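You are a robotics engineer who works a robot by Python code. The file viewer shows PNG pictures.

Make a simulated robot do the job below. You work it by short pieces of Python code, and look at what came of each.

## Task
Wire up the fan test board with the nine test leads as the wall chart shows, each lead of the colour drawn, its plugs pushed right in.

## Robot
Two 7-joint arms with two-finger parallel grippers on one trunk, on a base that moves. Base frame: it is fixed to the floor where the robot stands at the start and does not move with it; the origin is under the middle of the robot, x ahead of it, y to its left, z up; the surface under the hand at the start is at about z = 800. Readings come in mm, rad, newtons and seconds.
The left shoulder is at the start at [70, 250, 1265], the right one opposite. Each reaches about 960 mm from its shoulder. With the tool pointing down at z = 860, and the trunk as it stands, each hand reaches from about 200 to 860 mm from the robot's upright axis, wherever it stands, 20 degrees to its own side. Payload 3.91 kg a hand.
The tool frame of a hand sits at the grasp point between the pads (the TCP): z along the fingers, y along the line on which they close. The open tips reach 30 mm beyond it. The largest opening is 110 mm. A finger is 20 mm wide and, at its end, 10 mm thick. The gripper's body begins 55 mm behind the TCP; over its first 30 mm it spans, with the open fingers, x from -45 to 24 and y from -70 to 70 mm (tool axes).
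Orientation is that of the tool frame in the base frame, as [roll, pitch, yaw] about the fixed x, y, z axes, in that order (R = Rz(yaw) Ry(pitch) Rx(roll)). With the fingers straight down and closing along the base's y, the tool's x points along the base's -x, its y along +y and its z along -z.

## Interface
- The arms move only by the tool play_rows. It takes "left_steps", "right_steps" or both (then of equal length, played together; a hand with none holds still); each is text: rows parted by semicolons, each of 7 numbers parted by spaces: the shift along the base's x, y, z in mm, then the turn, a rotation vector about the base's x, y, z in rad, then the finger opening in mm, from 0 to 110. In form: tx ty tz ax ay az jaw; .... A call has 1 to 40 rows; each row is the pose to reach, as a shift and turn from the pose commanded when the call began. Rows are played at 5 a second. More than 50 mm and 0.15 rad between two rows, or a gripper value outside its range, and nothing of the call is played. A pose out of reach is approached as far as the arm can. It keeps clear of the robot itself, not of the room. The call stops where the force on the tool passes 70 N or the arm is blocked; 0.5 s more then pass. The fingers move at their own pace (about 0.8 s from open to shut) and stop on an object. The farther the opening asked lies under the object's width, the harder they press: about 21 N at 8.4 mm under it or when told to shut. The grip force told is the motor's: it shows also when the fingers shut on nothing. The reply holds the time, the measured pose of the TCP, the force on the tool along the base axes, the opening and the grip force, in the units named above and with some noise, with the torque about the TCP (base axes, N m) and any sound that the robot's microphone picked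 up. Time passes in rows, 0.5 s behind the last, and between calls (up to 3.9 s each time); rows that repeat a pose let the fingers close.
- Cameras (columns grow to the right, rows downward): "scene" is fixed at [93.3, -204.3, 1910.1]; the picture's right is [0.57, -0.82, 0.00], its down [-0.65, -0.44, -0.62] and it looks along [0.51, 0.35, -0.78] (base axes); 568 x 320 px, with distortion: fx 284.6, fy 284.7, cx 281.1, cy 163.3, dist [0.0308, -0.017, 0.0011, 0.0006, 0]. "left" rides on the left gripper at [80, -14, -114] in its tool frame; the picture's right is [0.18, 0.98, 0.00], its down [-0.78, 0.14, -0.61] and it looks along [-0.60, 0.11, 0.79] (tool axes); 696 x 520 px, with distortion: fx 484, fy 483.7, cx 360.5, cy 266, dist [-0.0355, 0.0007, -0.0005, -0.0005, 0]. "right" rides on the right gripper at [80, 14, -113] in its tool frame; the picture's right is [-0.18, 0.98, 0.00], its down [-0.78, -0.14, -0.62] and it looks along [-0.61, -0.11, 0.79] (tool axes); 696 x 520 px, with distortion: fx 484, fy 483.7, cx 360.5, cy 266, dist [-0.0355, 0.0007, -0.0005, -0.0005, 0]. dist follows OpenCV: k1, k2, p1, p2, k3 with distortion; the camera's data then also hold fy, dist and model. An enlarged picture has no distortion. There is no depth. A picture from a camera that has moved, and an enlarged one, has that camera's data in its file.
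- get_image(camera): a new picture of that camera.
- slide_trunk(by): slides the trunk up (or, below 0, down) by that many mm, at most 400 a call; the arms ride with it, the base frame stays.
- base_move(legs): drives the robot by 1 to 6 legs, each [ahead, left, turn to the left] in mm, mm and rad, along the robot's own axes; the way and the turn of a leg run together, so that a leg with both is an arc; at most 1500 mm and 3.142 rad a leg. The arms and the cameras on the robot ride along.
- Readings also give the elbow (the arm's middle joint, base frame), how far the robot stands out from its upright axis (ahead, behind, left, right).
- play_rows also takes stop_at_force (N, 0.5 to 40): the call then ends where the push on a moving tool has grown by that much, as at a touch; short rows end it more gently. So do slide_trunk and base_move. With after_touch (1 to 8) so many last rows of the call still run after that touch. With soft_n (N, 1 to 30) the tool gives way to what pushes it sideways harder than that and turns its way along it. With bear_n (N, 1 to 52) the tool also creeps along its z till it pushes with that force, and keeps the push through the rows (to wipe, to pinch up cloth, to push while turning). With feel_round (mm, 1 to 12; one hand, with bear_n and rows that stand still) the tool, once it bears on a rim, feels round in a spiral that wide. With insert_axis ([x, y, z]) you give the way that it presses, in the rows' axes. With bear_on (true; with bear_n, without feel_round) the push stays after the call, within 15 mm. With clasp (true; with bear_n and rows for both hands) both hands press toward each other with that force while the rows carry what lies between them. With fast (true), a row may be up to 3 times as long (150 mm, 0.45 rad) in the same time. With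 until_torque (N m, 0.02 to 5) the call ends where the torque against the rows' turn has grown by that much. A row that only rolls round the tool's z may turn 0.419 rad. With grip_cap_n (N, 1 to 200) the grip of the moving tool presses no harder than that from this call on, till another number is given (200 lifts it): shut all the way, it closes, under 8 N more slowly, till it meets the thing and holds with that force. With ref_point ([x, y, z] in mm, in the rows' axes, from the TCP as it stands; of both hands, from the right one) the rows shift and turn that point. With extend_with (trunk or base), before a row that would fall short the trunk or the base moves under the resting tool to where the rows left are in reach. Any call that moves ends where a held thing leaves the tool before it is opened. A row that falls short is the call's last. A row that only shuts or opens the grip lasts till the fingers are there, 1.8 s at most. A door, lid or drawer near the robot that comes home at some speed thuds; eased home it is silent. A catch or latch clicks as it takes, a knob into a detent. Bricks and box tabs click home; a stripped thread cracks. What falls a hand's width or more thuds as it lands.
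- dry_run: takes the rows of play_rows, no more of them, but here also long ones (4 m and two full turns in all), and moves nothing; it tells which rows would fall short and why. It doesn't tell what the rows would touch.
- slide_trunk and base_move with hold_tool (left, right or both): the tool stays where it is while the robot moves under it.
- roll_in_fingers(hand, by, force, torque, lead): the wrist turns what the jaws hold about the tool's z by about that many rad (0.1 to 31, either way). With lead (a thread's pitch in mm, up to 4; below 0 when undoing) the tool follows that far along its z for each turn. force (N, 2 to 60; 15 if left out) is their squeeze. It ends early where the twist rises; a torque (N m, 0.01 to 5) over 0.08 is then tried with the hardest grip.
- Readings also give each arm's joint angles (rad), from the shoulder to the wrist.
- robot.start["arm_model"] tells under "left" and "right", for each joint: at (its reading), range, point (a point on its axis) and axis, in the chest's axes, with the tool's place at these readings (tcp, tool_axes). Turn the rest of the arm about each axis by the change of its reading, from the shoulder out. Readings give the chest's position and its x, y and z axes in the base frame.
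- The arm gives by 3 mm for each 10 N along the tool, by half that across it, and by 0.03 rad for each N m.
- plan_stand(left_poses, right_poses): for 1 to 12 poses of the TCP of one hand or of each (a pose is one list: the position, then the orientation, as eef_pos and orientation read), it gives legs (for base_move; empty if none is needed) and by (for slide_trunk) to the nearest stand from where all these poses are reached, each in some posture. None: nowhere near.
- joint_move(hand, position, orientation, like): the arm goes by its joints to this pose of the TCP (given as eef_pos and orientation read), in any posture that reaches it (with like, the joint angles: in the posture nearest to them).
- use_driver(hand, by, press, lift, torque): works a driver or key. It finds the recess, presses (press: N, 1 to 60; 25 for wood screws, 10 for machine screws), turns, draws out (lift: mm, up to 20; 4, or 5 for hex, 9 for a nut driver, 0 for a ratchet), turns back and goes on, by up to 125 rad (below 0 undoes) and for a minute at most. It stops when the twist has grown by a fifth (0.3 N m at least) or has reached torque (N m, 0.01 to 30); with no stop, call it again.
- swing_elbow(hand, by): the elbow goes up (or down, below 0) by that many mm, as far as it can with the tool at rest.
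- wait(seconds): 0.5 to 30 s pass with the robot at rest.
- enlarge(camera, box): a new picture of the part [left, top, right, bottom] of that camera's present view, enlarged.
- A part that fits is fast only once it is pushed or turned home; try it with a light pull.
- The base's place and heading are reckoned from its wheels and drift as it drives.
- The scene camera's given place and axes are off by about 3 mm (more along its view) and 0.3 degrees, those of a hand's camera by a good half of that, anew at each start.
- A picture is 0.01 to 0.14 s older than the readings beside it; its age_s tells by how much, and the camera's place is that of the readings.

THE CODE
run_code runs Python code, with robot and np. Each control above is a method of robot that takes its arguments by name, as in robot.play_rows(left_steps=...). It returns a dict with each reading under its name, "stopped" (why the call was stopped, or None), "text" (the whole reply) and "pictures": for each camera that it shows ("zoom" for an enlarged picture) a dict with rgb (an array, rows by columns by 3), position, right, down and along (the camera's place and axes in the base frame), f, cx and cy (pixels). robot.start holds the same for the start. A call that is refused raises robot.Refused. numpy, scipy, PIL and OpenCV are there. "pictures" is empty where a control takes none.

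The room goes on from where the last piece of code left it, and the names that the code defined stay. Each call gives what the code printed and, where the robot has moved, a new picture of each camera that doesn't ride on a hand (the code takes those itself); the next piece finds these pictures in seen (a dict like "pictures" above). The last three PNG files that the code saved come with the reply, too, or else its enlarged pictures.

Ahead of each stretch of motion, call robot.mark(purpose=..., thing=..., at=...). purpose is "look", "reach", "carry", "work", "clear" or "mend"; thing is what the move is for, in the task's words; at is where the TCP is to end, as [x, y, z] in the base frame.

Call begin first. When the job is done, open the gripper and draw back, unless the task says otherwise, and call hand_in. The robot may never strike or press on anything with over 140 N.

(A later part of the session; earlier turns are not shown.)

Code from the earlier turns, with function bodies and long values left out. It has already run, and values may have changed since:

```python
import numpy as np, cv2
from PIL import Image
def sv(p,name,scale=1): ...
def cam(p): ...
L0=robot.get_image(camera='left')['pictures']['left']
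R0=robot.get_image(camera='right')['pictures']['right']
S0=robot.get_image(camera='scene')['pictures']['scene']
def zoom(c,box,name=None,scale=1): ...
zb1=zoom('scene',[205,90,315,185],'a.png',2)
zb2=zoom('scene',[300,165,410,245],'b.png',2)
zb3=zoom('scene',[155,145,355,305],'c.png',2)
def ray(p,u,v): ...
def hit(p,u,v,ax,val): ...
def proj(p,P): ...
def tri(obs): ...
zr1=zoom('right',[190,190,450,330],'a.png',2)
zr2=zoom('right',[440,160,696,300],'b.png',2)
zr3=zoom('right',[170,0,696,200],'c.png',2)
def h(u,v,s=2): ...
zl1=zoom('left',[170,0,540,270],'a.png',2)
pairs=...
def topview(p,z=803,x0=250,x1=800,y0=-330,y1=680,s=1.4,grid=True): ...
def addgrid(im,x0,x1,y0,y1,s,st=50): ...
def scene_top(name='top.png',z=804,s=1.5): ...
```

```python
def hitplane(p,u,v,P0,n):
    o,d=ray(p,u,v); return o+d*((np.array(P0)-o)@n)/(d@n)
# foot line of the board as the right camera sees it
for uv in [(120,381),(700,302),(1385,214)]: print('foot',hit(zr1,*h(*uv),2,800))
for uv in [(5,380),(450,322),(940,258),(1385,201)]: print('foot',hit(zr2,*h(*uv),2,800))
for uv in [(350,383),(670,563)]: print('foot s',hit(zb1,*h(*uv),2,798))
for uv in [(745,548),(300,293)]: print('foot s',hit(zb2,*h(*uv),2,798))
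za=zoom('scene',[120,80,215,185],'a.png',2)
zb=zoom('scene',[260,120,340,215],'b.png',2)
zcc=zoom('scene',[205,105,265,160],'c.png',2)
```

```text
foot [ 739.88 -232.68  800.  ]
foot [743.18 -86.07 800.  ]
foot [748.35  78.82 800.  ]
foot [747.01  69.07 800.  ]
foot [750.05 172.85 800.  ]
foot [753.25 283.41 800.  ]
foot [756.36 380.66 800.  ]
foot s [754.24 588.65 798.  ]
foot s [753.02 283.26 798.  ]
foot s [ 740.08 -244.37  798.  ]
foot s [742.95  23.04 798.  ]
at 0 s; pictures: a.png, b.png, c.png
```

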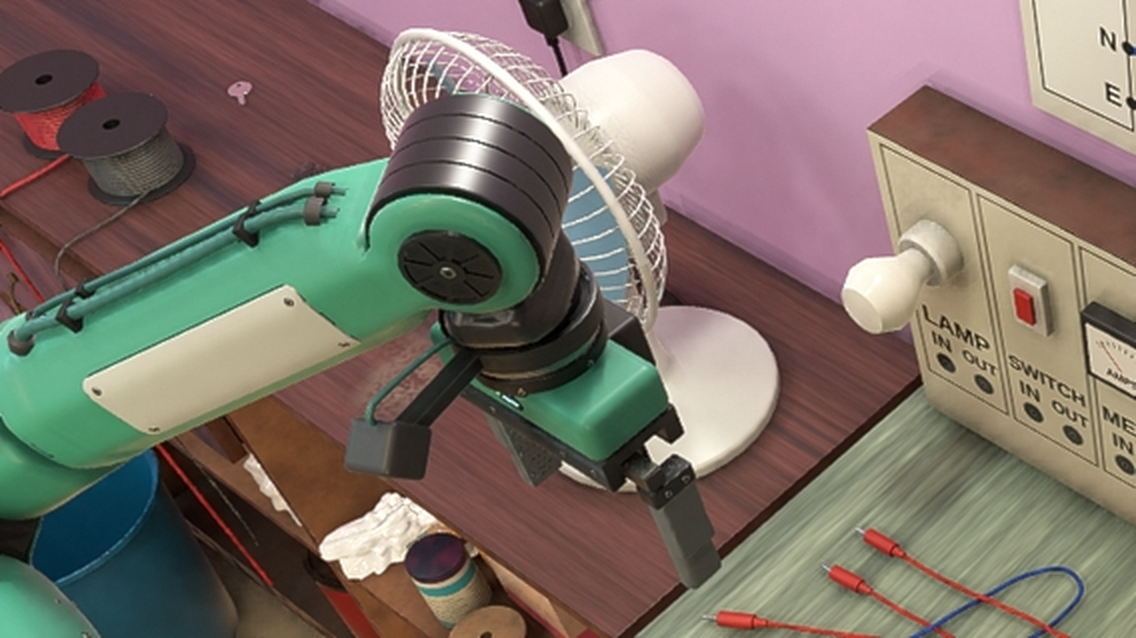

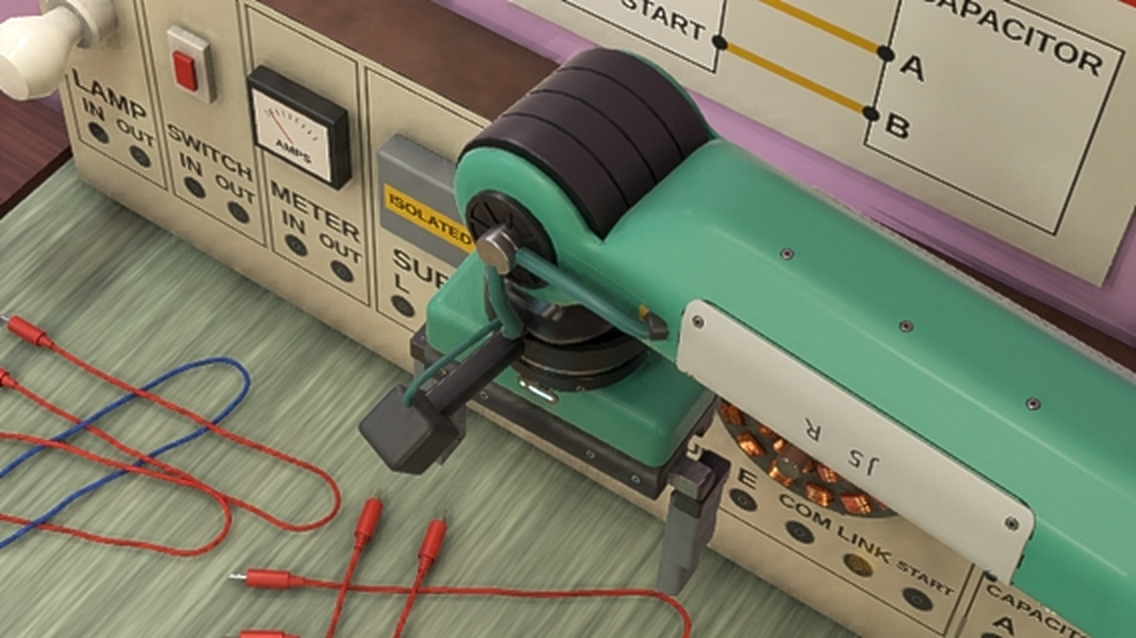

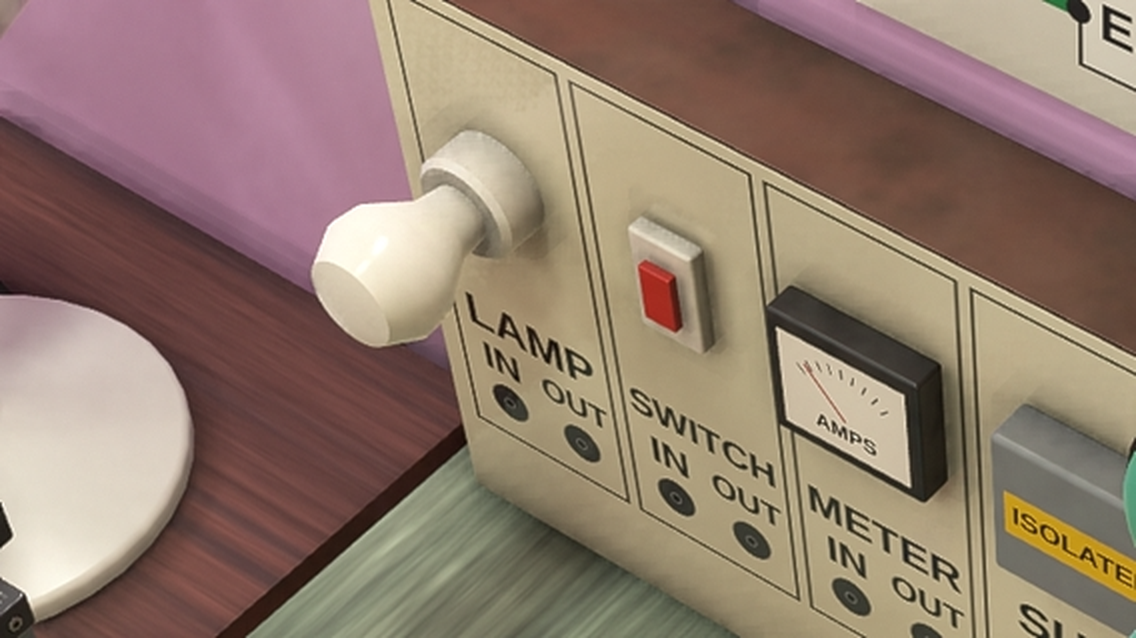

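```python
ang=-0.026
nB=np.array([np.cos(ang),np.sin(ang),0]); tB=np.array([-np.sin(ang),np.cos(ang),0]); PB=np.array([746.0,0,870])
for k,(p,u,v) in {'B':(zr1,156,551),'A':(zr1,332,528),'START':(zr1,563,499),'LINK':(zr1,746,476),'COM':(zr1,931,453),'FE':(zr1,1119,429),'RUN':(zr1,1308,405),'RO':(zr2,218,536),'RI':(zr2,413,511),'L':(zr2,1076,427),'MO':(zr2,1343,393)}.items():
    print(k,'right',hitplane(p,*h(u,v),PB,nB))
for k,(p,u,v) in {'B':(zb2,715,450),'A':(zb2,641,407),'START':(zb2,546,353),'LINK':(zb2,475,313),'COM':(zb2,406,273),'FE':(zb2,339,235),'L':(zb1,670,507),'MO':(zb1,610,472),'MI':(zb1,564,446),'SO':(zb1,507,413),'SI':(zb1,462,388),'LO':(zb1,408,357),'LI':(zb1,366,334),
  'topL':(zb1,281,77),'top2':(zb1,750,318),'holderbase':(zcc,500,188),'meterbase_br':(zcc,947,478),'meterbase_tr':(zcc,943,363),'swbase_br':(zcc,714,343),'supbase_tl':(zcc,1028,404)}.items():
    print(k,'scene',hitplane(p,*h(u,v),PB,nB))
print('bulb tip',hit(zcc,*h(349,302),1,542),hit(zcc,*h(349,302),1,535))
print('meter front',hit(zcc,*h(925,502),1,321))
print('shaft',tri([(zr1,*h(884,690)),(zb2,*h(394,198))]), hit(zr1,*h(884,690),1,-30),hit(zr1,*h(915,830),1,-30))
# plug size
for a,b in [((176,236),(282,232)),((228,210),(229,259)),((282,232),(327,229)),((145,240),(176,236))]:
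    print(np.linalg.norm(hit(zl1,*h(*a),2,807)-hit(zl1,*h(*b),2,807)))
o,d=ray(zl1,*h(229,234)); print('dia',49/2/zl1['f']*((hit(zl1,*h(229,234),2,807)-o)@zl1['along']))
```

```text
B right [ 740.65 -205.67  873.63]
A right [ 741.71 -164.93  873.35]
START right [ 743.08 -112.17  873.42]
LINK right [744.15 -71.02 873.47]
COM right [745.22 -30.   873.62]
FE right [746.29  11.11 873.53]
RUN right [747.35  51.87 873.49]
RO right [748.73 104.91 873.2 ]
RI right [749.8  145.95 873.07]
L right [753.31 281.21 873.02]
MO right [754.68 333.94 872.93]
B scene [ 740.57 -208.65  867.94]
A scene [ 741.63 -167.87  868.28]
START scene [ 743.03 -114.2   867.72]
LINK scene [744.1  -72.91 866.98]
COM scene [745.18 -31.56 867.22]
FE scene [746.25   9.48 866.72]
L scene [753.34 282.17 863.94]
MO scene [754.71 334.81 864.43]
MI scene [755.79 376.27 863.84]
SO scene [757.15 428.89 864.02]
SI scene [758.27 471.65 862.9 ]
LO scene [759.63 524.14 862.74]
LI scene [760.73 566.23 861.24]
topL scene [ 761.58  598.99 1088.56]
top2 scene [ 751.69  218.82 1091.89]
holderbase scene [760.17 544.9  999.28]
meterbase_br scene [754.34 320.85 972.69]
meterbase_tr scene [ 754.32  319.75 1036.24]
swbase_br scene [757.34 436.14 976.54]
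supbase_tl scene [ 753.31  280.91 1038.68]
bulb tip [ 671.5   542.   1010.09] [ 666.07  535.   1018.53]
meter front [740.36 321.   971.84]
shaft (array([ 691.94,  -30.14, 1009.41]), [2.1, 2.1]) [ 696.82  -30.   1006.66] [ 725.47  -30.   1010.76]
29.88242069241292
13.149680051736645
12.725598261598648
8.959259838694637
dia 13.723552489736592
at 0 s; pictures: none, as the robot has not moved
```

```python
from scipy.spatial.transform import Rotation as Rot, Slerp
from scipy.interpolate import CubicSpline, PchipInterpolator
ST=dict(robot.start)
def upd(r):
    for k,v in r.items():
        if k not in('pictures',): ST[k]=v
    return r
def pose(hd): return np.array(ST[hd+'_eef_pos'],float),Rot.from_euler('xyz',ST[hd+'_orientation'])
TH=np.radians(45)
def plugframe(yaw,roll=0,pitch=0):
    # x along the pin, z up
    return Rot.from_euler('z',yaw)*Rot.from_euler('y',pitch)*Rot.from_euler('x',roll)
def Rpt(th=None):
    th=TH if th is None else th
    return Rot.from_matrix(np.array([[-np.cos(th),0,-np.sin(th)],[0,1,0],[np.sin(th),0,-np.cos(th)]]).T)
OFF=np.array([16.0,0,-22.0])  # plug body centre from the TCP, in plug axes
def toolpose(C,yaw,roll=0,pitch=0,off=None):
    F=plugframe(yaw,roll,pitch); off=OFF if off is None else off
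    return np.array(C,float)-F.apply(off),F*Rpt()
def fk(hd,q):
    m=robot.start['arm_model'][hd]; Rc=np.array(ST['chest axes']).T; pc=np.array(ST['chest position'])
    R=np.eye(3); t=np.zeros(3); pts=[]; axs=[]
    for i in range(7):
        a=np.array(m['axis'][i]);a=a/np.linalg.norm(a); p=np.array(m['point'][i])
        pts.append(Rc@(R@p+t)+pc); axs.append(Rc@R@a)
        Ri=Rot.from_rotvec(a*(q[i]-m['at'][i])).as_matrix()
        t=t+R@(p-Ri@p); R=R@Ri
    return Rc@(R@np.array(m['tcp'])+t)+pc, Rot.from_matrix(Rc@R@np.array(m['tool_axes']).T), np.array(pts),np.array(axs)
for hd in('left','right'):
    p,R,pts,_=fk(hd,ST[hd+'_joint angles']); print(p,R.as_euler('xyz'),pts[3],pts[5])
def mkrows(hd,poses):
    p0,R0=pose(hd)
    return '; '.join(' '.join('%.2f'%x for x in (p-p0))+' '+' '.join('%.4f'%x for x in (R*R0.inv()).as_rotvec())+' %.1f'%j for p,R,j in poses)
SOCKY=dict(B=-205.7,A=-164.9,START=-112.2,LINK=-71,COM=-30,FE=11.1,RUN=52,RO=105,RI=146,S3=199,S2=240,L=281,MO=334,MI=375,SO=428,SI=469,LO=522,LI=563)
SOCK={k:np.array([746+0.026*y,y,872.0]) for k,y in SOCKY.items()}
d=np.radians
seq=[toolpose([619,523,900],d(90)),toolpose([619,523,807],d(90)),toolpose([619,523,880],d(60)),toolpose(SOCK['LO']-60*nB,ang,d(45)),toolpose(SOCK['LO']-15*nB,ang,d(45))]
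print(robot.dry_run(left_steps=mkrows('left',[(p,R,40) for p,R in seq]))['text'])
print('fan base',hit(za,*h(690,400),2,790),hit(za,*h(778,380),2,790), 'side table edge',hit(za,*h(800,490),2,780))
zl3=zoom('left',[500,150,696,400],'a.png',2)
zs=zoom('scene',[125,75,205,165],'b.png',2)
```

```text
[ 367.95  390.69 1225.75] [ 3.14  0.   -3.14] [ 150.57  643.01 1252.43] [ 367.27  390.72 1415.75]
[ 496.11   11.15 1218.39] [ 3.14  0.   -3.14] [ 429.15 -353.56 1407.35] [ 495.41   11.04 1408.39]
every row is in reach
fan base [647.15 772.21 790.  ] [707.43 725.95 790.  ] side table edge [632.36 630.53 780.  ]
at 0 s; pictures: scene, a.png, b.png
```

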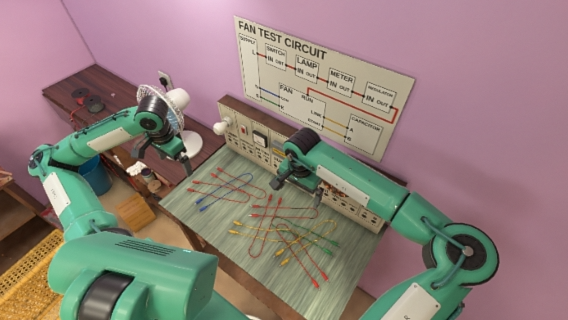

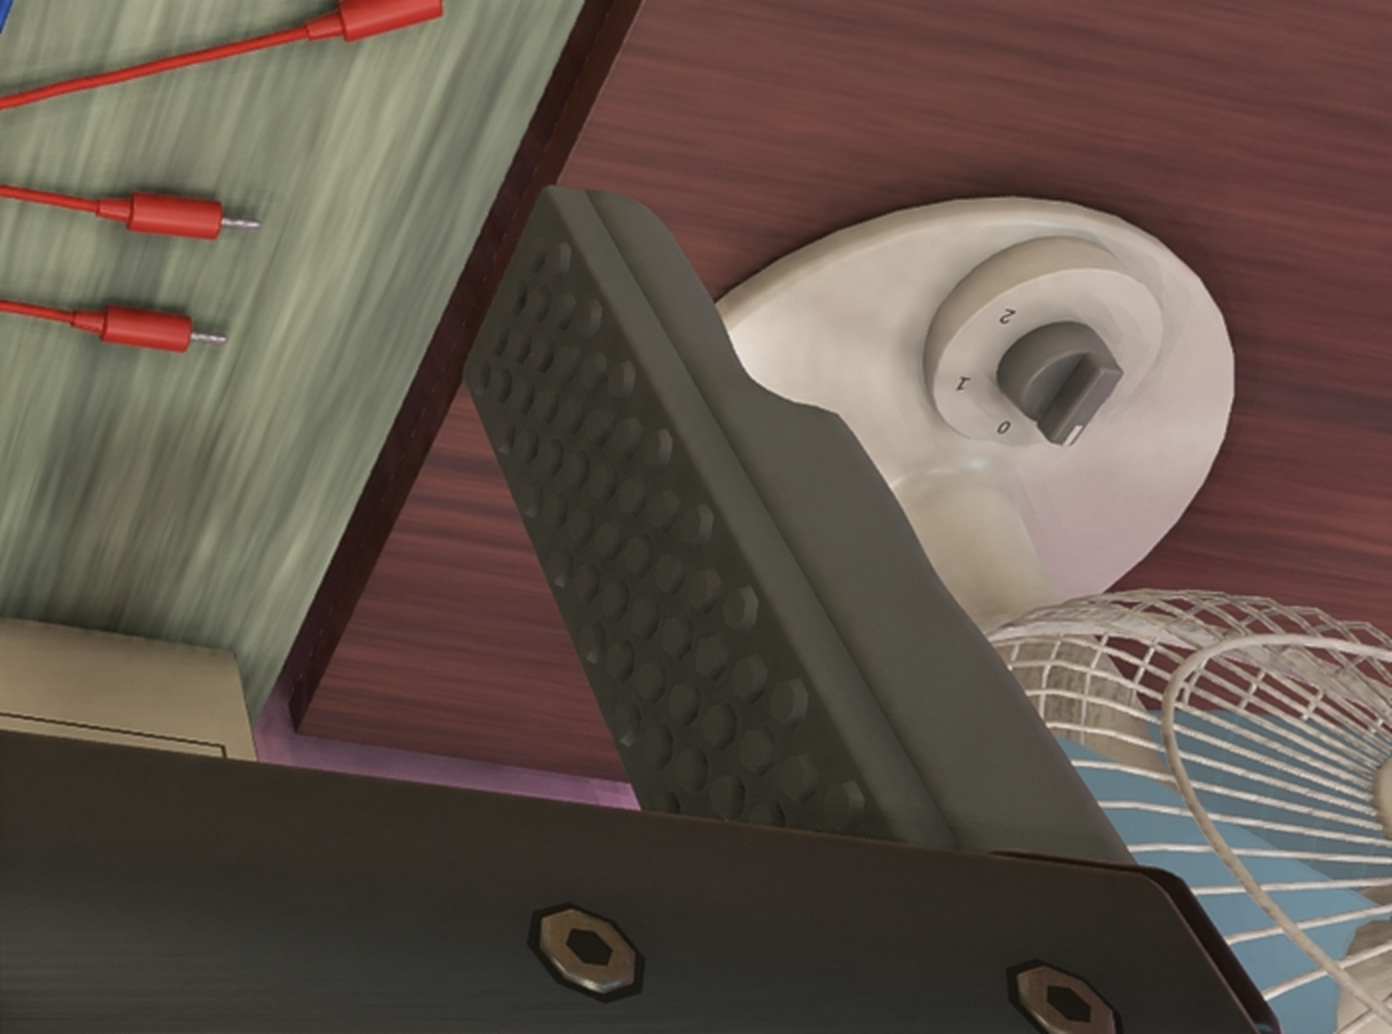

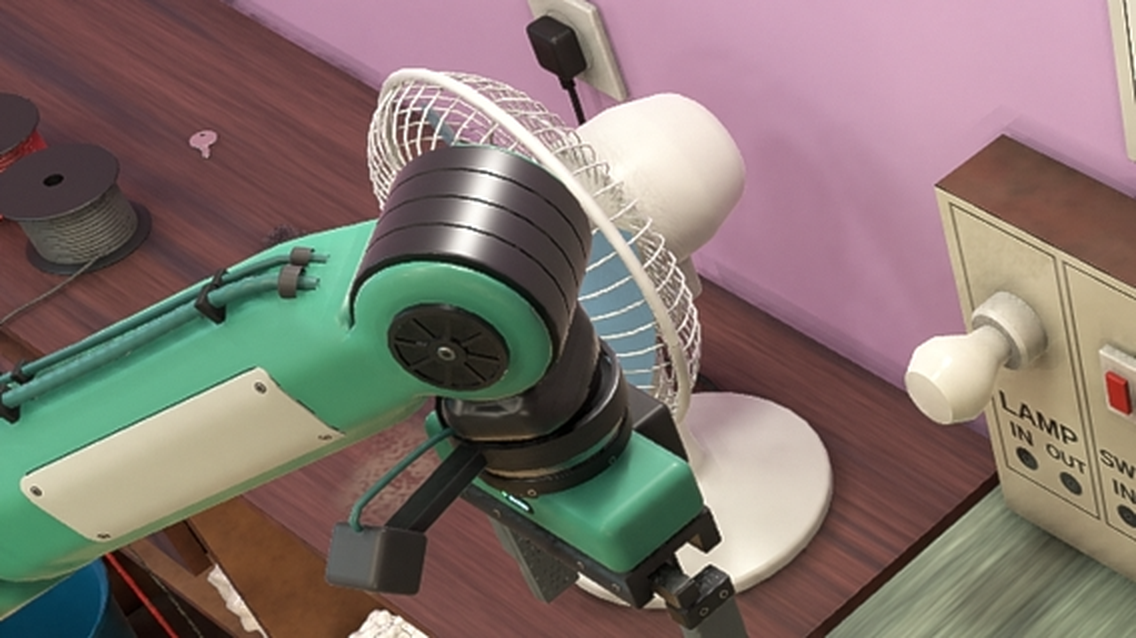

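```python
from scipy.optimize import minimize
def state(hd):
    p,R=pose(hd); F=R*Rpt().inv(); y,pt,rl=F.as_euler('ZYX')
    return np.r_[p+F.apply(OFF),y,pt,rl,ST[hd+'_width']]
JAW={'left':110.,'right':110.}
def s2pose(s):
    p,R=toolpose(s[:3],s[3],s[5],s[4]); return p,R,float(np.clip(s[6],0,110))
def W(C,yaw,jaw,pitch=0,roll=0): return np.r_[np.array(C,float),yaw,pitch,roll,jaw]
def plan(hd,wps,v=38,w=0.125,s0=None,ease=2.0):
    if s0 is None:
        s0=state(hd); s0[6]=JAW[hd]
    s0=s0.copy(); s0[3]+=2*np.pi*np.round((wps[0][3]-s0[3])/(2*np.pi))
    S=np.array([s0]+list(wps)); P=[s2pose(s) for s in S]
    dt=[max(np.linalg.norm(P[i+1][0]-P[i][0])/v,(P[i+1][1]*P[i][1].inv()).magnitude()/w,0.05) for i in range(len(S)-1)]
    T=np.r_[0,np.cumsum(dt)]
    f=PchipInterpolator(T,S,axis=0) if len(S)>2 else (lambda t:S[0]+np.outer(t/T[-1],S[1]-S[0]))
    tt=np.linspace(0,T[-1],300); SS=f(tt); PP=[s2pose(s) for s in SS]
    c=np.r_[0,np.cumsum([max(np.linalg.norm(PP[i+1][0]-PP[i][0])/v,(PP[i+1][1]*PP[i][1].inv()).magnitude()/w,1e-6) for i in range(299)])]
    Ltot=c[-1]; e=min(ease,Ltot); n=max(1,int(np.ceil(Ltot+e)))
    u=np.linspace(0,n,2000); vel=np.minimum(1,np.minimum(u,n-u)/max(e,1e-3)); a=np.cumsum(vel); a=a/a[-1]*Ltot
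    out=f(np.interp(np.interp(np.arange(1,n+1),u,a),c,tt)); out[-1]=S[-1]
    return out
# rough hand model, tool axes
def boxpts(x,y,z,n=(4,7,4)):
    return np.array(np.meshgrid(np.linspace(*x,n[0]),np.linspace(*y,n[1]),np.linspace(*z,n[2]))).reshape(3,-1).T
def handpts(hd,jaw):
    sy=-14 if hd=='left' else 14
    a=np.linspace(0,2*np.pi,12,endpoint=False)
    cyl=np.concatenate([np.c_[r*np.cos(a),r*np.sin(a),np.full(12,z)] for z,r in((-115,42),(-140,45),(-165,55),(-190,60),(-220,55))])
    return np.concatenate([boxpts((-45,24),(-70,70),(-105,-55),(6,11,5)),boxpts((62,102),(sy-20,sy+20),(-140,-100),(3,3,3)),cyl])
PLUGGED=[]
def clearance(hd,s):
    p,R,j=s2pose(s); X=R.apply(handpts(hd,j))+p
    dep=-(X-PB)@nB; lat=(X-PB)@tB; z=X[:,2]
    def boxd(d1,l0,l1,z0,z1): return np.sqrt(np.maximum(0,dep-d1)**2+np.maximum(0,np.maximum(l0-lat,lat-l1))**2+np.maximum(0,np.maximum(z0-z,z-z1))**2).min()
    def cyld(d1,l,zc,r): return np.hypot(np.maximum(0,dep-d1),np.maximum(0,np.hypot(lat-l,z-zc)-r)).min()
    c={'table':(z-800).min(),'board':boxd(0,-250,600,700,1100),'bulb':min(cyld(82,543,1010,28),cyld(92,543,1010,20)),'shaft':cyld(55,-30,1009,8),'stator':cyld(30,-30,1009,68),
       'row':boxd(35,-230,490,965,1050),'fan':np.sqrt(np.maximum(0,np.maximum(490-X[:,0],X[:,0]-700))**2+np.maximum(0,630-X[:,1])**2).min()}
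    for k in PLUGGED: c[k]=cyld(40,SOCKY[k],872,7)
    k=min(c,key=c.get); return c[k],k
def check(hd,rows,dry=True):
    cs=[clearance(hd,s) for s in rows]; i=int(np.argmin([c[0] for c in cs]))
    t=robot.dry_run(**{hd+'_steps':mkrows(hd,[s2pose(s) for s in rows[:40]])})['text'] if dry else ''
    print('rows',len(rows),'min clearance %.0f %s at row %d'%(cs[i][0],cs[i][1],i),t); return cs[i][0],t
def play(hd,rows,verbose=True,**kw):
    rows=list(rows); r=None
    while rows:
        k=len(rows) if len(rows)<=40 else len(rows)//2
        r=upd(robot.play_rows(**{hd+'_steps':mkrows(hd,[s2pose(s) for s in rows[:k]])},**kw)); JAW[hd]=float(rows[k-1][6]); rows=rows[k:]
        if r['stopped']: break
    if verbose: show(hd,r)
    return r
def show(hd,r):
    s=state(hd); print(hd,'t',r['time'],'C',s[:3],'ypr',np.degrees(s[3:6]),'w',s[6],'grip',r[hd+'_grasp_force'],'F',r[hd+'_force'],'stop',r['stopped'],'q',r[hd+'_joint angles'],'elbow',r[hd+'_elbow'])
    for l in r['text'].split('\n'):
        if not l.startswith(('left_','right_','time','trunk','robot x','stands','chest')): print('  >',l)
# plug fitting
def colmask(rgb,col):
    a=np.asarray(rgb).astype('float32')+4; R,G,B=a[...,0],a[...,1],a[...,2]; s=R+G+B
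    if col=='red': m=((R-G)/s-0.10)/0.2
    elif col=='yellow': m=((R-B)/s-0.20)/0.16
    elif col=='blue': m=((B-R)/s-0.0)/0.18
    else: m=((G-R)/s-0.07)/0.14
    return np.clip(m,0,1)
RB=7.0;HL=15.0
_a=np.linspace(0,2*np.pi,32,endpoint=False)
def ring(x,r): return np.c_[np.full(32,x),r*np.cos(_a),r*np.sin(_a)]
def outline(p,C,F,n=80):
    uv=proj(p,F.apply(np.r_[ring(-HL,RB),ring(HL,RB)])+C).astype('float32')
    hu=cv2.convexHull(uv)[:,0].astype(float); hu=np.r_[hu,hu[:1]]
    c=np.r_[0,np.cumsum(np.linalg.norm(np.diff(hu,axis=0),axis=1))]; t=np.linspace(0,c[-1],n,endpoint=False)
    q=np.c_[np.interp(t,c,hu[:,0]),np.interp(t,c,hu[:,1])]; tg=np.roll(q,-1,0)-np.roll(q,1,0); nn=np.c_[tg[:,1],-tg[:,0]]; nn/=np.linalg.norm(nn,axis=1)[:,None]
    if ((q-q.mean(0))*nn).sum()<0: nn=-nn
    return q,nn
from scipy.ndimage import map_coordinates,gaussian_filter
def samp(m,q): return map_coordinates(m,[q[:,1],q[:,0]],order=1,mode='nearest')
def fitplug(p,col,C,yaw,z=None):
    m0=colmask(p['rgb'],col); C=np.array(C,float); z=C[2] if z is None else z
    pxmm=p['f']/((C-p['position'])@p['along']); x=np.array([C[0],C[1],np.degrees(yaw)/3])
    for sg,st in((2.5,4),(1.0,1.5),(0.35,0.5)):
        m=gaussian_filter(m0,max(0.7,sg*pxmm))
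        def cost(x):
            q,nn=outline(p,np.array([x[0],x[1],z]),plugframe(np.radians(x[2]*3))); e=max(1,sg*pxmm)
            return -(samp(m,q-e*nn)-samp(m,q+e*nn)).mean()
        r=minimize(cost,x,method='Nelder-Mead',options=dict(initial_simplex=np.r_[[x],x+st*np.eye(3)],xatol=0.02,fatol=1e-5)); x=r.x
    return np.array([x[0],x[1],z]),np.radians(x[2]*3),-r.fun
def drawplug(im,p,C,F,s=1,c=(0,255,255)):
    def pl(X,closed=True): cv2.polylines(im,[np.round(((proj(p,F.apply(X)+C)+0.5)*s-0.5)*16).astype('int32')],closed,c,1,cv2.LINE_AA,4)
    pl(ring(-HL,RB));pl(ring(HL,RB));pl(ring(HL+13,2));pl(np.array([[-24,0,0],[28,0,0.]]),False)
def big(p,s=2): return cv2.resize(np.asarray(p['rgb']).astype('uint8'),None,fx=s,fy=s,interpolation=cv2.INTER_CUBIC)
def zoomat(c,P,half):
    p=robot.get_image(camera=c)['pictures'][c]; u,v=proj(p,np.array(P,float))[0]; H,Wd=p['rgb'].shape[:2]
    hv=half*H/Wd; u=np.clip(u,half,Wd-half); v=np.clip(v,hv,H-hv)
    return zoom(c,[int(round(u-half)),int(round(v-hv)),int(round(u+half)),int(round(v+hv))])
PL={'A1':('red',455,551,106),'A2':('red',499,565,114),'B1':('red',576,522,92),'B2':('red',619,523,90),'U1':('blue',414,434,165),'U2':('blue',432,476,168),'Y1':('yellow',406,254,108),'Y2':('yellow',446,266,101),
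'C1':('red',516,226,125),'C2':('red',553,251,121),'D1':('red',630,223,16),'D2':('red',640,178,16),'G1':('green',555,-116,-88),'G2':('green',600,-118,-86),'Z1':('yellow',438,47,165),'Z2':('yellow',421,7,167),'E1':('red',422,-132,-110),'E2':('red',465,-148,-109)}
for k,(col,x,y,a) in PL.items():
    p=zoomat('scene',[x,y,802],48); C,yaw,sc=fitplug(p,col,[x,y,802],d(a)); o=[k,'scene',C[:2],round(np.degrees(yaw),1),round(sc,2)]
    for c,p0 in(('left',L0),('right',R0)):
        u,v=proj(p0,[x,y,807])[0]
        if 15<u<680 and 15<v<260:
            p=zoomat(c,[x,y,807],60); C,yaw,sc=fitplug(p,col,[x,y,807],d(a)); o+=[c,C[:2],round(np.degrees(yaw),1),round(sc,2)]
    print(*o)
for k,rl in(('LI',60),('LI',65),('LO',45),('LO',50),('LO',0),('COM',0),('MI',0)): print(k,rl,clearance('left',W(SOCK[k]-15*nB,ang,14,0,d(rl))))
sv(S0,'a.png')
```

```text
A1 scene [454.64 548.23] 103.8 0.38 left [460.47 550.29] 109.5 0.28
A2 scene [499.24 561.29] 109.1 0.36 left [504.99 563.89] 117.1 0.28
B1 scene [576.28 518.29] 86.9 0.37 left [581.85 520.34] 93.1 0.28
B2 scene [619.49 520.22] 96.7 0.37 left [624.11 522.54] 90.7 0.28
U1 scene [415.04 433.93] 160.0 0.39 left [420.53 436.15] 163.0 0.23
U2 scene [433.14 476.63] 168.3 0.41 left [437.91 478.55] 167.6 0.24
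Y1 scene [407.26 253.2 ] 118.4 0.28
Y2 scene [446.38 263.84] 103.0 0.31 left [453.5 265.9] 104.4 0.23
C1 scene [517.88 226.43] 124.4 0.36 left [523.59 227.38] 123.5 0.25
C2 scene [556.39 250.99] 119.7 0.34 left [561.32 251.91] 120.5 0.25
D1 scene [627.64 222.55] 22.0 0.38 left [632.07 224.22] 27.0 0.22 right [630.84 224.85] 24.3 0.21
D2 scene [638.33 177.39] 21.7 0.39 left [640. 178.] 16.0 0.0 right [641.17 179.72] 22.7 0.22
G1 scene [ 556.32 -114.2 ] -88.8 0.32 right [ 559.09 -110.76] -88.8 0.28
G2 scene [ 602.36 -117.44] -86.0 0.33 right [ 603.21 -113.75] -79.0 0.2
Z1 scene [441.79  44.92] 158.7 0.34
Z2 scene [423.76   5.8 ] 162.4 0.32
E1 scene [ 423.96 -131.96] -112.2 0.33
E2 scene [ 465.83 -147.76] -112.3 0.34
LI 60 (np.float64(11.574365390164544), 'bulb')
LI 65 (np.float64(12.851996762655364), 'row')
LO 45 (np.float64(3.074125829134637), 'row')
LO 50 (np.float64(3.074125829134587), 'row')
LO 0 (np.float64(0.0), 'bulb')
COM 0 (np.float64(3.0844910792878375), 'row')
MI 0 (np.float64(3.0868532265127224), 'row')
at 0 s; pictures: a.png
```

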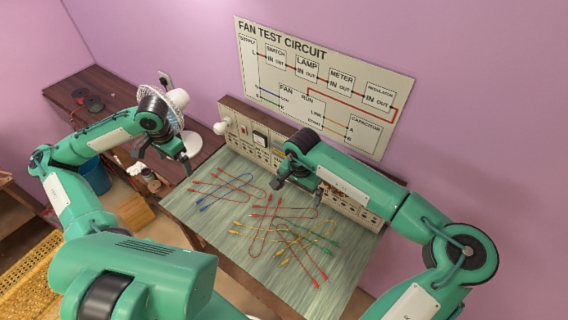

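```python
from scipy.optimize import least_squares
def hull_sd(uv,Q):
    hu=cv2.convexHull(uv.astype('float32'),returnPoints=False)[:,0]; hu=uv[hu]; e=np.roll(hu,-1,0)-hu; L=np.linalg.norm(e,axis=1); k=L>1e-6
    n=np.c_[e[k,1],-e[k,0]]/L[k,None]; c=(hu[k]*n).sum(1)
    if (hu.mean(0)@n.T-c).max()>0: n,c=-n,-c
    return (Q@n.T-c).max(1)
def plug_sd(p,C,F,Q,rb=RB,hl=HL):
    a=hull_sd(proj(p,F.apply(np.r_[ring(-hl,rb),ring(hl,rb)])+C),Q)
    b=hull_sd(proj(p,F.apply(np.r_[ring(-hl,3.9),ring(-hl-9,2.9)])+C),Q)
    return np.minimum(a,b)
def softmask(p,col,C):
    a=np.asarray(p['rgb']).astype('float32')+4; R,G,B=a[...,0],a[...,1],a[...,2]; s=R+G+B
    m={'red':(R-G)/s,'yellow':(R-B)/s,'blue':(B-R)/s,'green':(G-R)/s}[col]
    lo,hi={'red':(0.04,0.30),'yellow':(0.17,0.38),'blue':(0.0,0.2),'green':(0.06,0.22)}[col]
    return np.clip((m-lo)/(hi-lo),0,1)
def fitplug(p,col,C,yaw,free=False):
    C=np.array(C,float); m=softmask(p,col,C); z=C[2]; pxmm=p['f']/((C-p['position'])@p['along'])
    x=np.array([C[0],C[1],np.degrees(yaw)/3,0.0]); H,Wd=m.shape; stp=max(1,int(pxmm/3))
    for sg in(2.5,1.0,0.4):
        sgp=max(0.8,sg*pxmm); mm=gaussian_filter(m,sgp)
        c=proj(p,np.array([x[0],x[1],z]))[0]; Rr=int(34*pxmm)
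        Q=np.array(np.meshgrid(np.arange(max(0,int(c[0])-Rr),min(Wd,int(c[0])+Rr),stp),np.arange(max(0,int(c[1])-Rr),min(H,int(c[1])+Rr),stp))).reshape(2,-1).T
        sd=plug_sd(p,np.array([x[0],x[1],z]),plugframe(d(x[2]*3)),Q.astype(float)); Q=Q[np.abs(sd)<2.5*sgp+pxmm]; val=mm[Q[:,1],Q[:,0]]; Qf=Q.astype(float)
        def res(x): 
            sd=plug_sd(p,np.array([x[0],x[1],z]),plugframe(d(x[2]*3)),Qf)-x[3]*pxmm
            return np.r_[1/(1+np.exp(np.clip(1.7*sd/sgp,-30,30)))-val,x[3]*1.0]
        r=least_squares(res,x,loss='soft_l1',f_scale=0.15,diff_step=None,max_nfev=25); x=r.x
    return np.array([x[0],x[1],z]),d(x[2]*3),(round(float(np.sqrt(np.mean(r.fun**2))),2),round(float(x[3]),2))
ims=[]
for k,(col,x,y,a) in PL.items():
    p=zoomat('scene',[x,y,802],48); C,yaw,sc=fitplug(p,col,[x,y,802],d(a)); o=[k,'scene',C[:2],round(np.degrees(yaw),1),sc]
    for c,p0 in(('left',L0),('right',R0)):
        u,v=proj(p0,[x,y,807])[0]
        if 15<u<680 and 15<v<260:
            p=zoomat(c,[x,y,807],60); C,yaw,sc=fitplug(p,col,[x+4,y,807],d(a)); o+=[c,C[:2],round(np.degrees(yaw),1),sc]
            if k in('B2','U1','Y2','G1'):
                im=big(p,1); drawplug(im,p,C,plugframe(yaw)); ims.append(im[:510])
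    print(*o)
Image.fromarray(np.vstack([np.hstack(ims[:2]),np.hstack(ims[2:4])])).save('a.png')
```

```text
A1 scene [454.76 549.12] 109.4 (0.19, -0.7) left [459.23 550.6 ] 109.5 (0.2, -0.89)
A2 scene [499.29 562.4 ] 117.1 (0.19, -0.79) left [503.65 563.97] 117.2 (0.21, -0.86)
B1 scene [576.6 519.1] 93.2 (0.19, -0.77) left [580.7  520.96] 93.1 (0.2, -0.85)
B2 scene [618.9  521.18] 90.9 (0.18, -0.8) left [622.88 523.22] 90.7 (0.2, -0.91)
U1 scene [414.82 434.15] 162.4 (0.18, -0.72) left [420.   435.24] 162.7 (0.2, -1.01)
U2 scene [432.68 476.74] 167.6 (0.17, -0.71) left [437.3  477.68] 167.1 (0.2, -0.95)
Y1 scene [406.74 253.5 ] 110.6 (0.19, -1.1)
Y2 scene [447.21 265.03] 103.7 (0.19, -1.07) left [452.34 265.96] 103.9 (0.22, -1.12)
C1 scene [517.23 226.5 ] 123.4 (0.18, -0.57) left [522.28 227.57] 123.2 (0.23, -0.95)
C2 scene [555.44 250.67] 119.7 (0.19, -0.7) left [559.99 252.13] 120.0 (0.22, -0.92)
D1 scene [628.43 223.08] 18.6 (0.19, -0.66) left [634.09 225.55] 15.3 (0.24, -1.7) right [631.8  225.44] 18.4 (0.21, -1.01)
D2 scene [638.87 177.65] 17.3 (0.2, -0.61) left [646.12 175.82] 54.4 (0.03, -2.99) right [642.07 180.18] 17.2 (0.22, -0.95)
G1 scene [ 555.2  -114.86] -89.0 (0.2, -0.91) right [ 558.   -111.72] -88.9 (0.21, -1.13)
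G2 scene [ 601.16 -118.26] -86.2 (0.2, -0.97) right [ 603.54 -114.9 ] -85.9 (0.21, -1.15)
Z1 scene [441.49  45.54] 161.1 (0.19, -0.8)
Z2 scene [423.5    6.89] 163.1 (0.19, -0.92)
E1 scene [ 422.85 -132.22] -111.7 (0.2, -0.72)
E2 scene [ 464.71 -148.09] -112.0 (0.18, -0.71)
at 0 s; pictures: a.png
```

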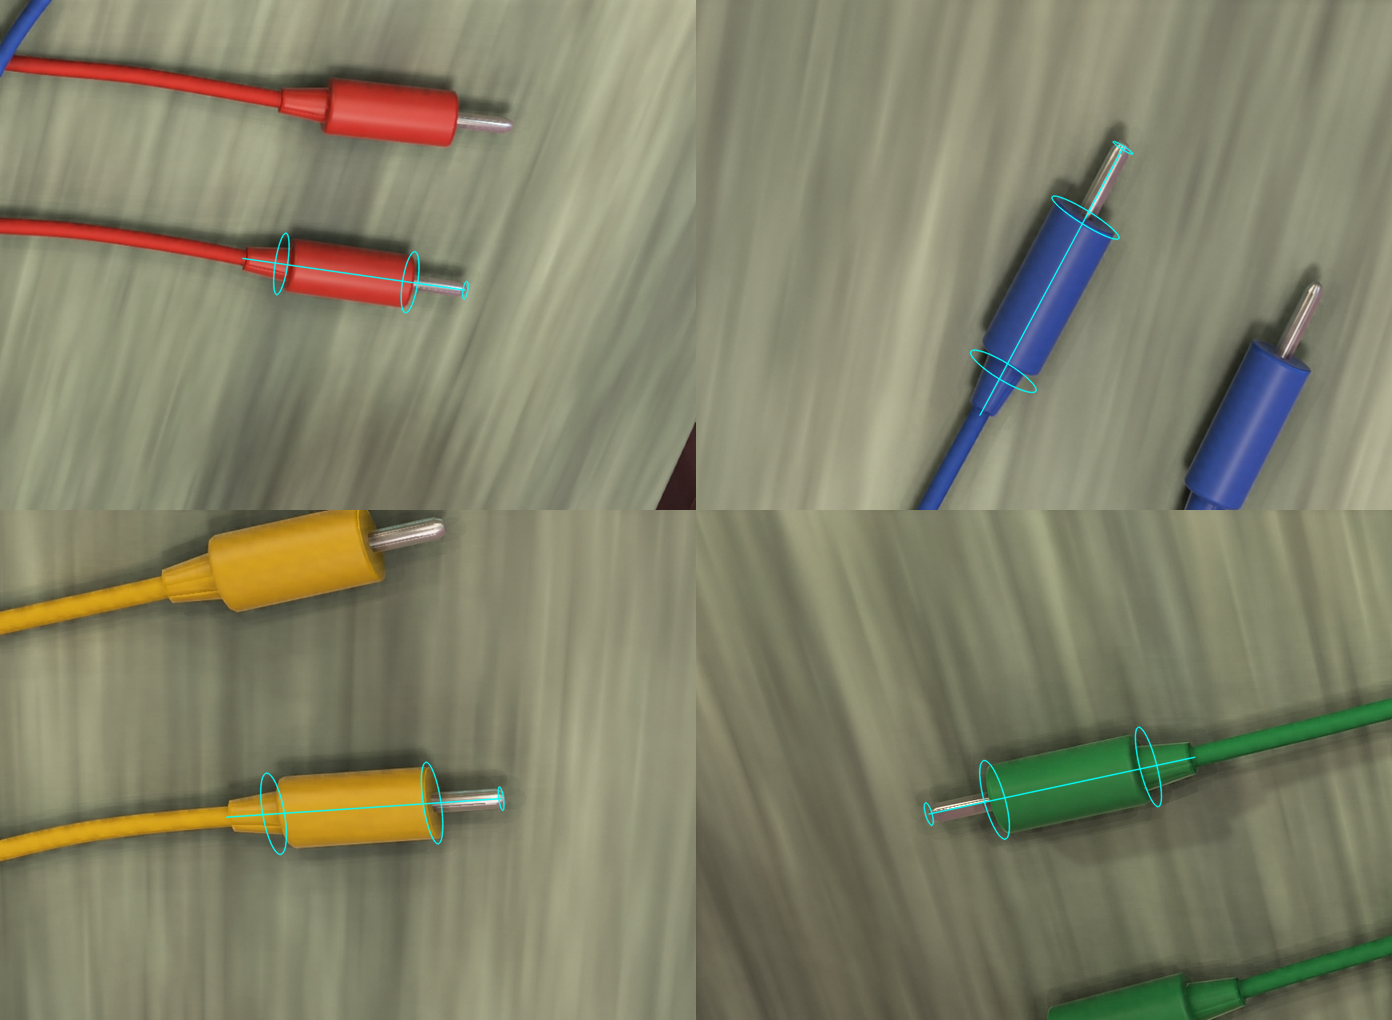

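```python
def fitdims(p,col,C,yaw):
    m=softmask(p,col,C); pxmm=p['f']/((C-p['position'])@p['along']); sgp=0.3*pxmm; mm=gaussian_filter(m,sgp)
    Q=np.array(np.meshgrid(np.arange(0,m.shape[1],2),np.arange(0,m.shape[0],2))).reshape(2,-1).T
    sd=plug_sd(p,C,plugframe(yaw),Q.astype(float)); Q=Q[np.abs(sd)<4*pxmm]; val=mm[Q[:,1],Q[:,0]]; Q=Q.astype(float)
    def res(x):
        CC=np.array([x[0],x[1],C[2]]);F=plugframe(d(x[2])); rb,hl,r1,r2,ls=x[3:]
        pj=lambda X:proj(p,F.apply(X)+CC)
        sd=np.minimum(np.minimum(hull_sd(pj(np.r_[ring(-hl,rb),ring(hl,rb)]),Q),hull_sd(pj(np.r_[ring(-hl,r1),ring(-hl-ls,r2)]),Q)),hull_sd(pj(np.r_[ring(-hl,1.6),ring(-hl-18,1.6)]),Q))
        return 1/(1+np.exp(np.clip(1.7*sd/sgp,-30,30)))-val
    r=least_squares(res,[C[0],C[1],np.degrees(yaw),6.2,13.5,3.8,2.6,10],loss='soft_l1',f_scale=0.15); return r.x
for col,c,C,a in(('red','left',[622.9,523.2,806],90.7),('blue','left',[420,435.2,806],162.7),('yellow','left',[452.3,266,806],104),('green','right',[558,-111.7,806],-89),('red','left',[459.2,550.6,806],109.5)):
    print(col,fitdims(zoomat(c,C,60),col,np.array(C),d(a)))
```

```text
red [623.49 524.33  90.66   6.03  13.63   3.94   2.62  10.67]
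blue [419.26 435.65 162.65   5.96  13.42   3.88   2.56  10.44]
yellow [452.35 266.81 103.83   5.93  13.4    3.77   2.48  10.72]
green [ 558.29 -112.63  -88.83    5.9    13.68    3.77    2.58   10.49]
red [459.27 551.72 109.38   6.08  13.63   3.98   2.67  10.66]
at 0 s; pictures: 163_zoom.png, 165_zoom.png, 167_zoom.png
```

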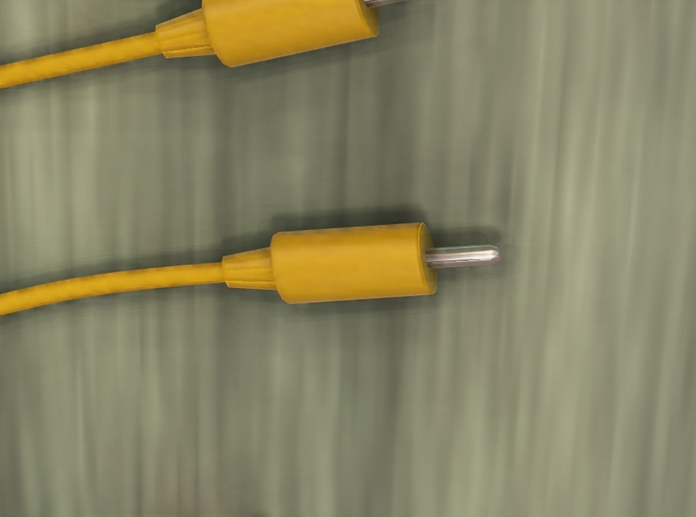

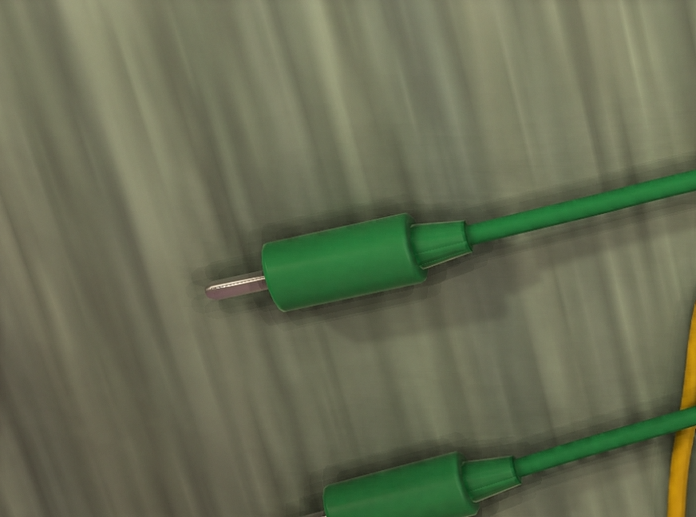

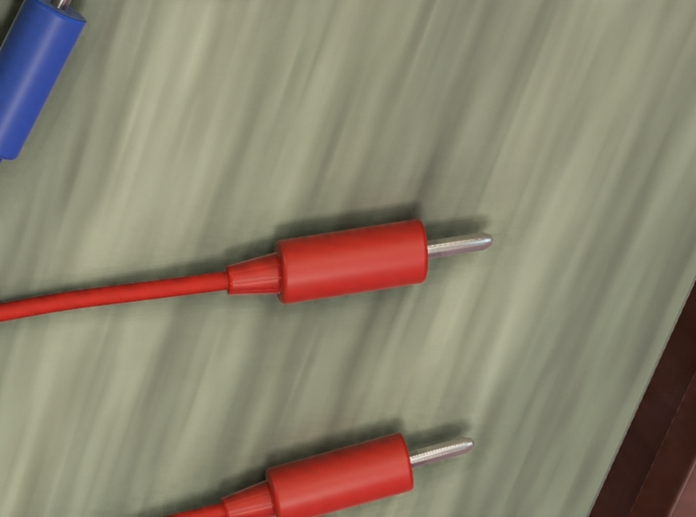

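```python
RB=6.0;HL=13.6; OFF=np.array([17.4,0,-22.9])
def plug_sd(p,C,F,Q):
    pj=lambda X:proj(p,F.apply(X)+C)
    return np.minimum(hull_sd(pj(np.r_[ring(-HL,RB),ring(HL,RB)]),Q),hull_sd(pj(np.r_[ring(-HL,3.9),ring(-HL-10.6,2.6)]),Q))
def dirv(yaw): return np.array([np.cos(yaw),np.sin(yaw),0])
UP=np.array([0,0,1.])
def mark(purpose,thing,s): robot.mark(purpose=purpose,thing=thing,at=[round(float(x),1) for x in s2pose(s)[0]])
def hover(C,yaw,jaw=32): return W(np.array(C)-12*dirv(yaw)+32*UP,yaw,jaw)
print(state('left'))
C=np.array([622.5,523.5,806]); yaw=d(90.7)
rows=plan('left',[W([575,470,950],d(68),50,pitch=d(11)),hover(C,yaw)])
c,t=check('left',rows)
if 'every row' in t and c>10:
    mark('reach','red lead plug',rows[-1]); r=play('left',rows)
    H1=robot.get_image(camera='left')['pictures']['left']; sv(H1,'a.png',2)
    p=zoomat('left',C,110); Cf,yf,sc=fitplug(p,'red',C,yaw); print(Cf,np.degrees(yf),sc)
    im=big(p,2); drawplug(im,p,Cf,plugframe(yf),2); Image.fromarray(im).save('b.png')
```

```text
[ 368.21  391.01 1193.3     0.      0.79    0.    110.  ]
rows 17 min clearance 29 row at row 16 every row is in reach
left t 5.0 C [620.16 510.96 840.15] ypr [90.64 -0.15 -0.15] w 32.6 grip 0.0 F [-0.2, 0.3, 0.3] stop None q [0.86, 0.798, -1.14, 1.386, 0.443, -1.791, 2.1] elbow [293.5, 523.0, 1081.0]
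  > left joints allow a turn about the tool's z of: [5.411, -1.92]
[627.25 526.74 806.  ] 90.6268757376965 (0.18, -0.02)
at 5 s; pictures: scene, a.png, b.png
```

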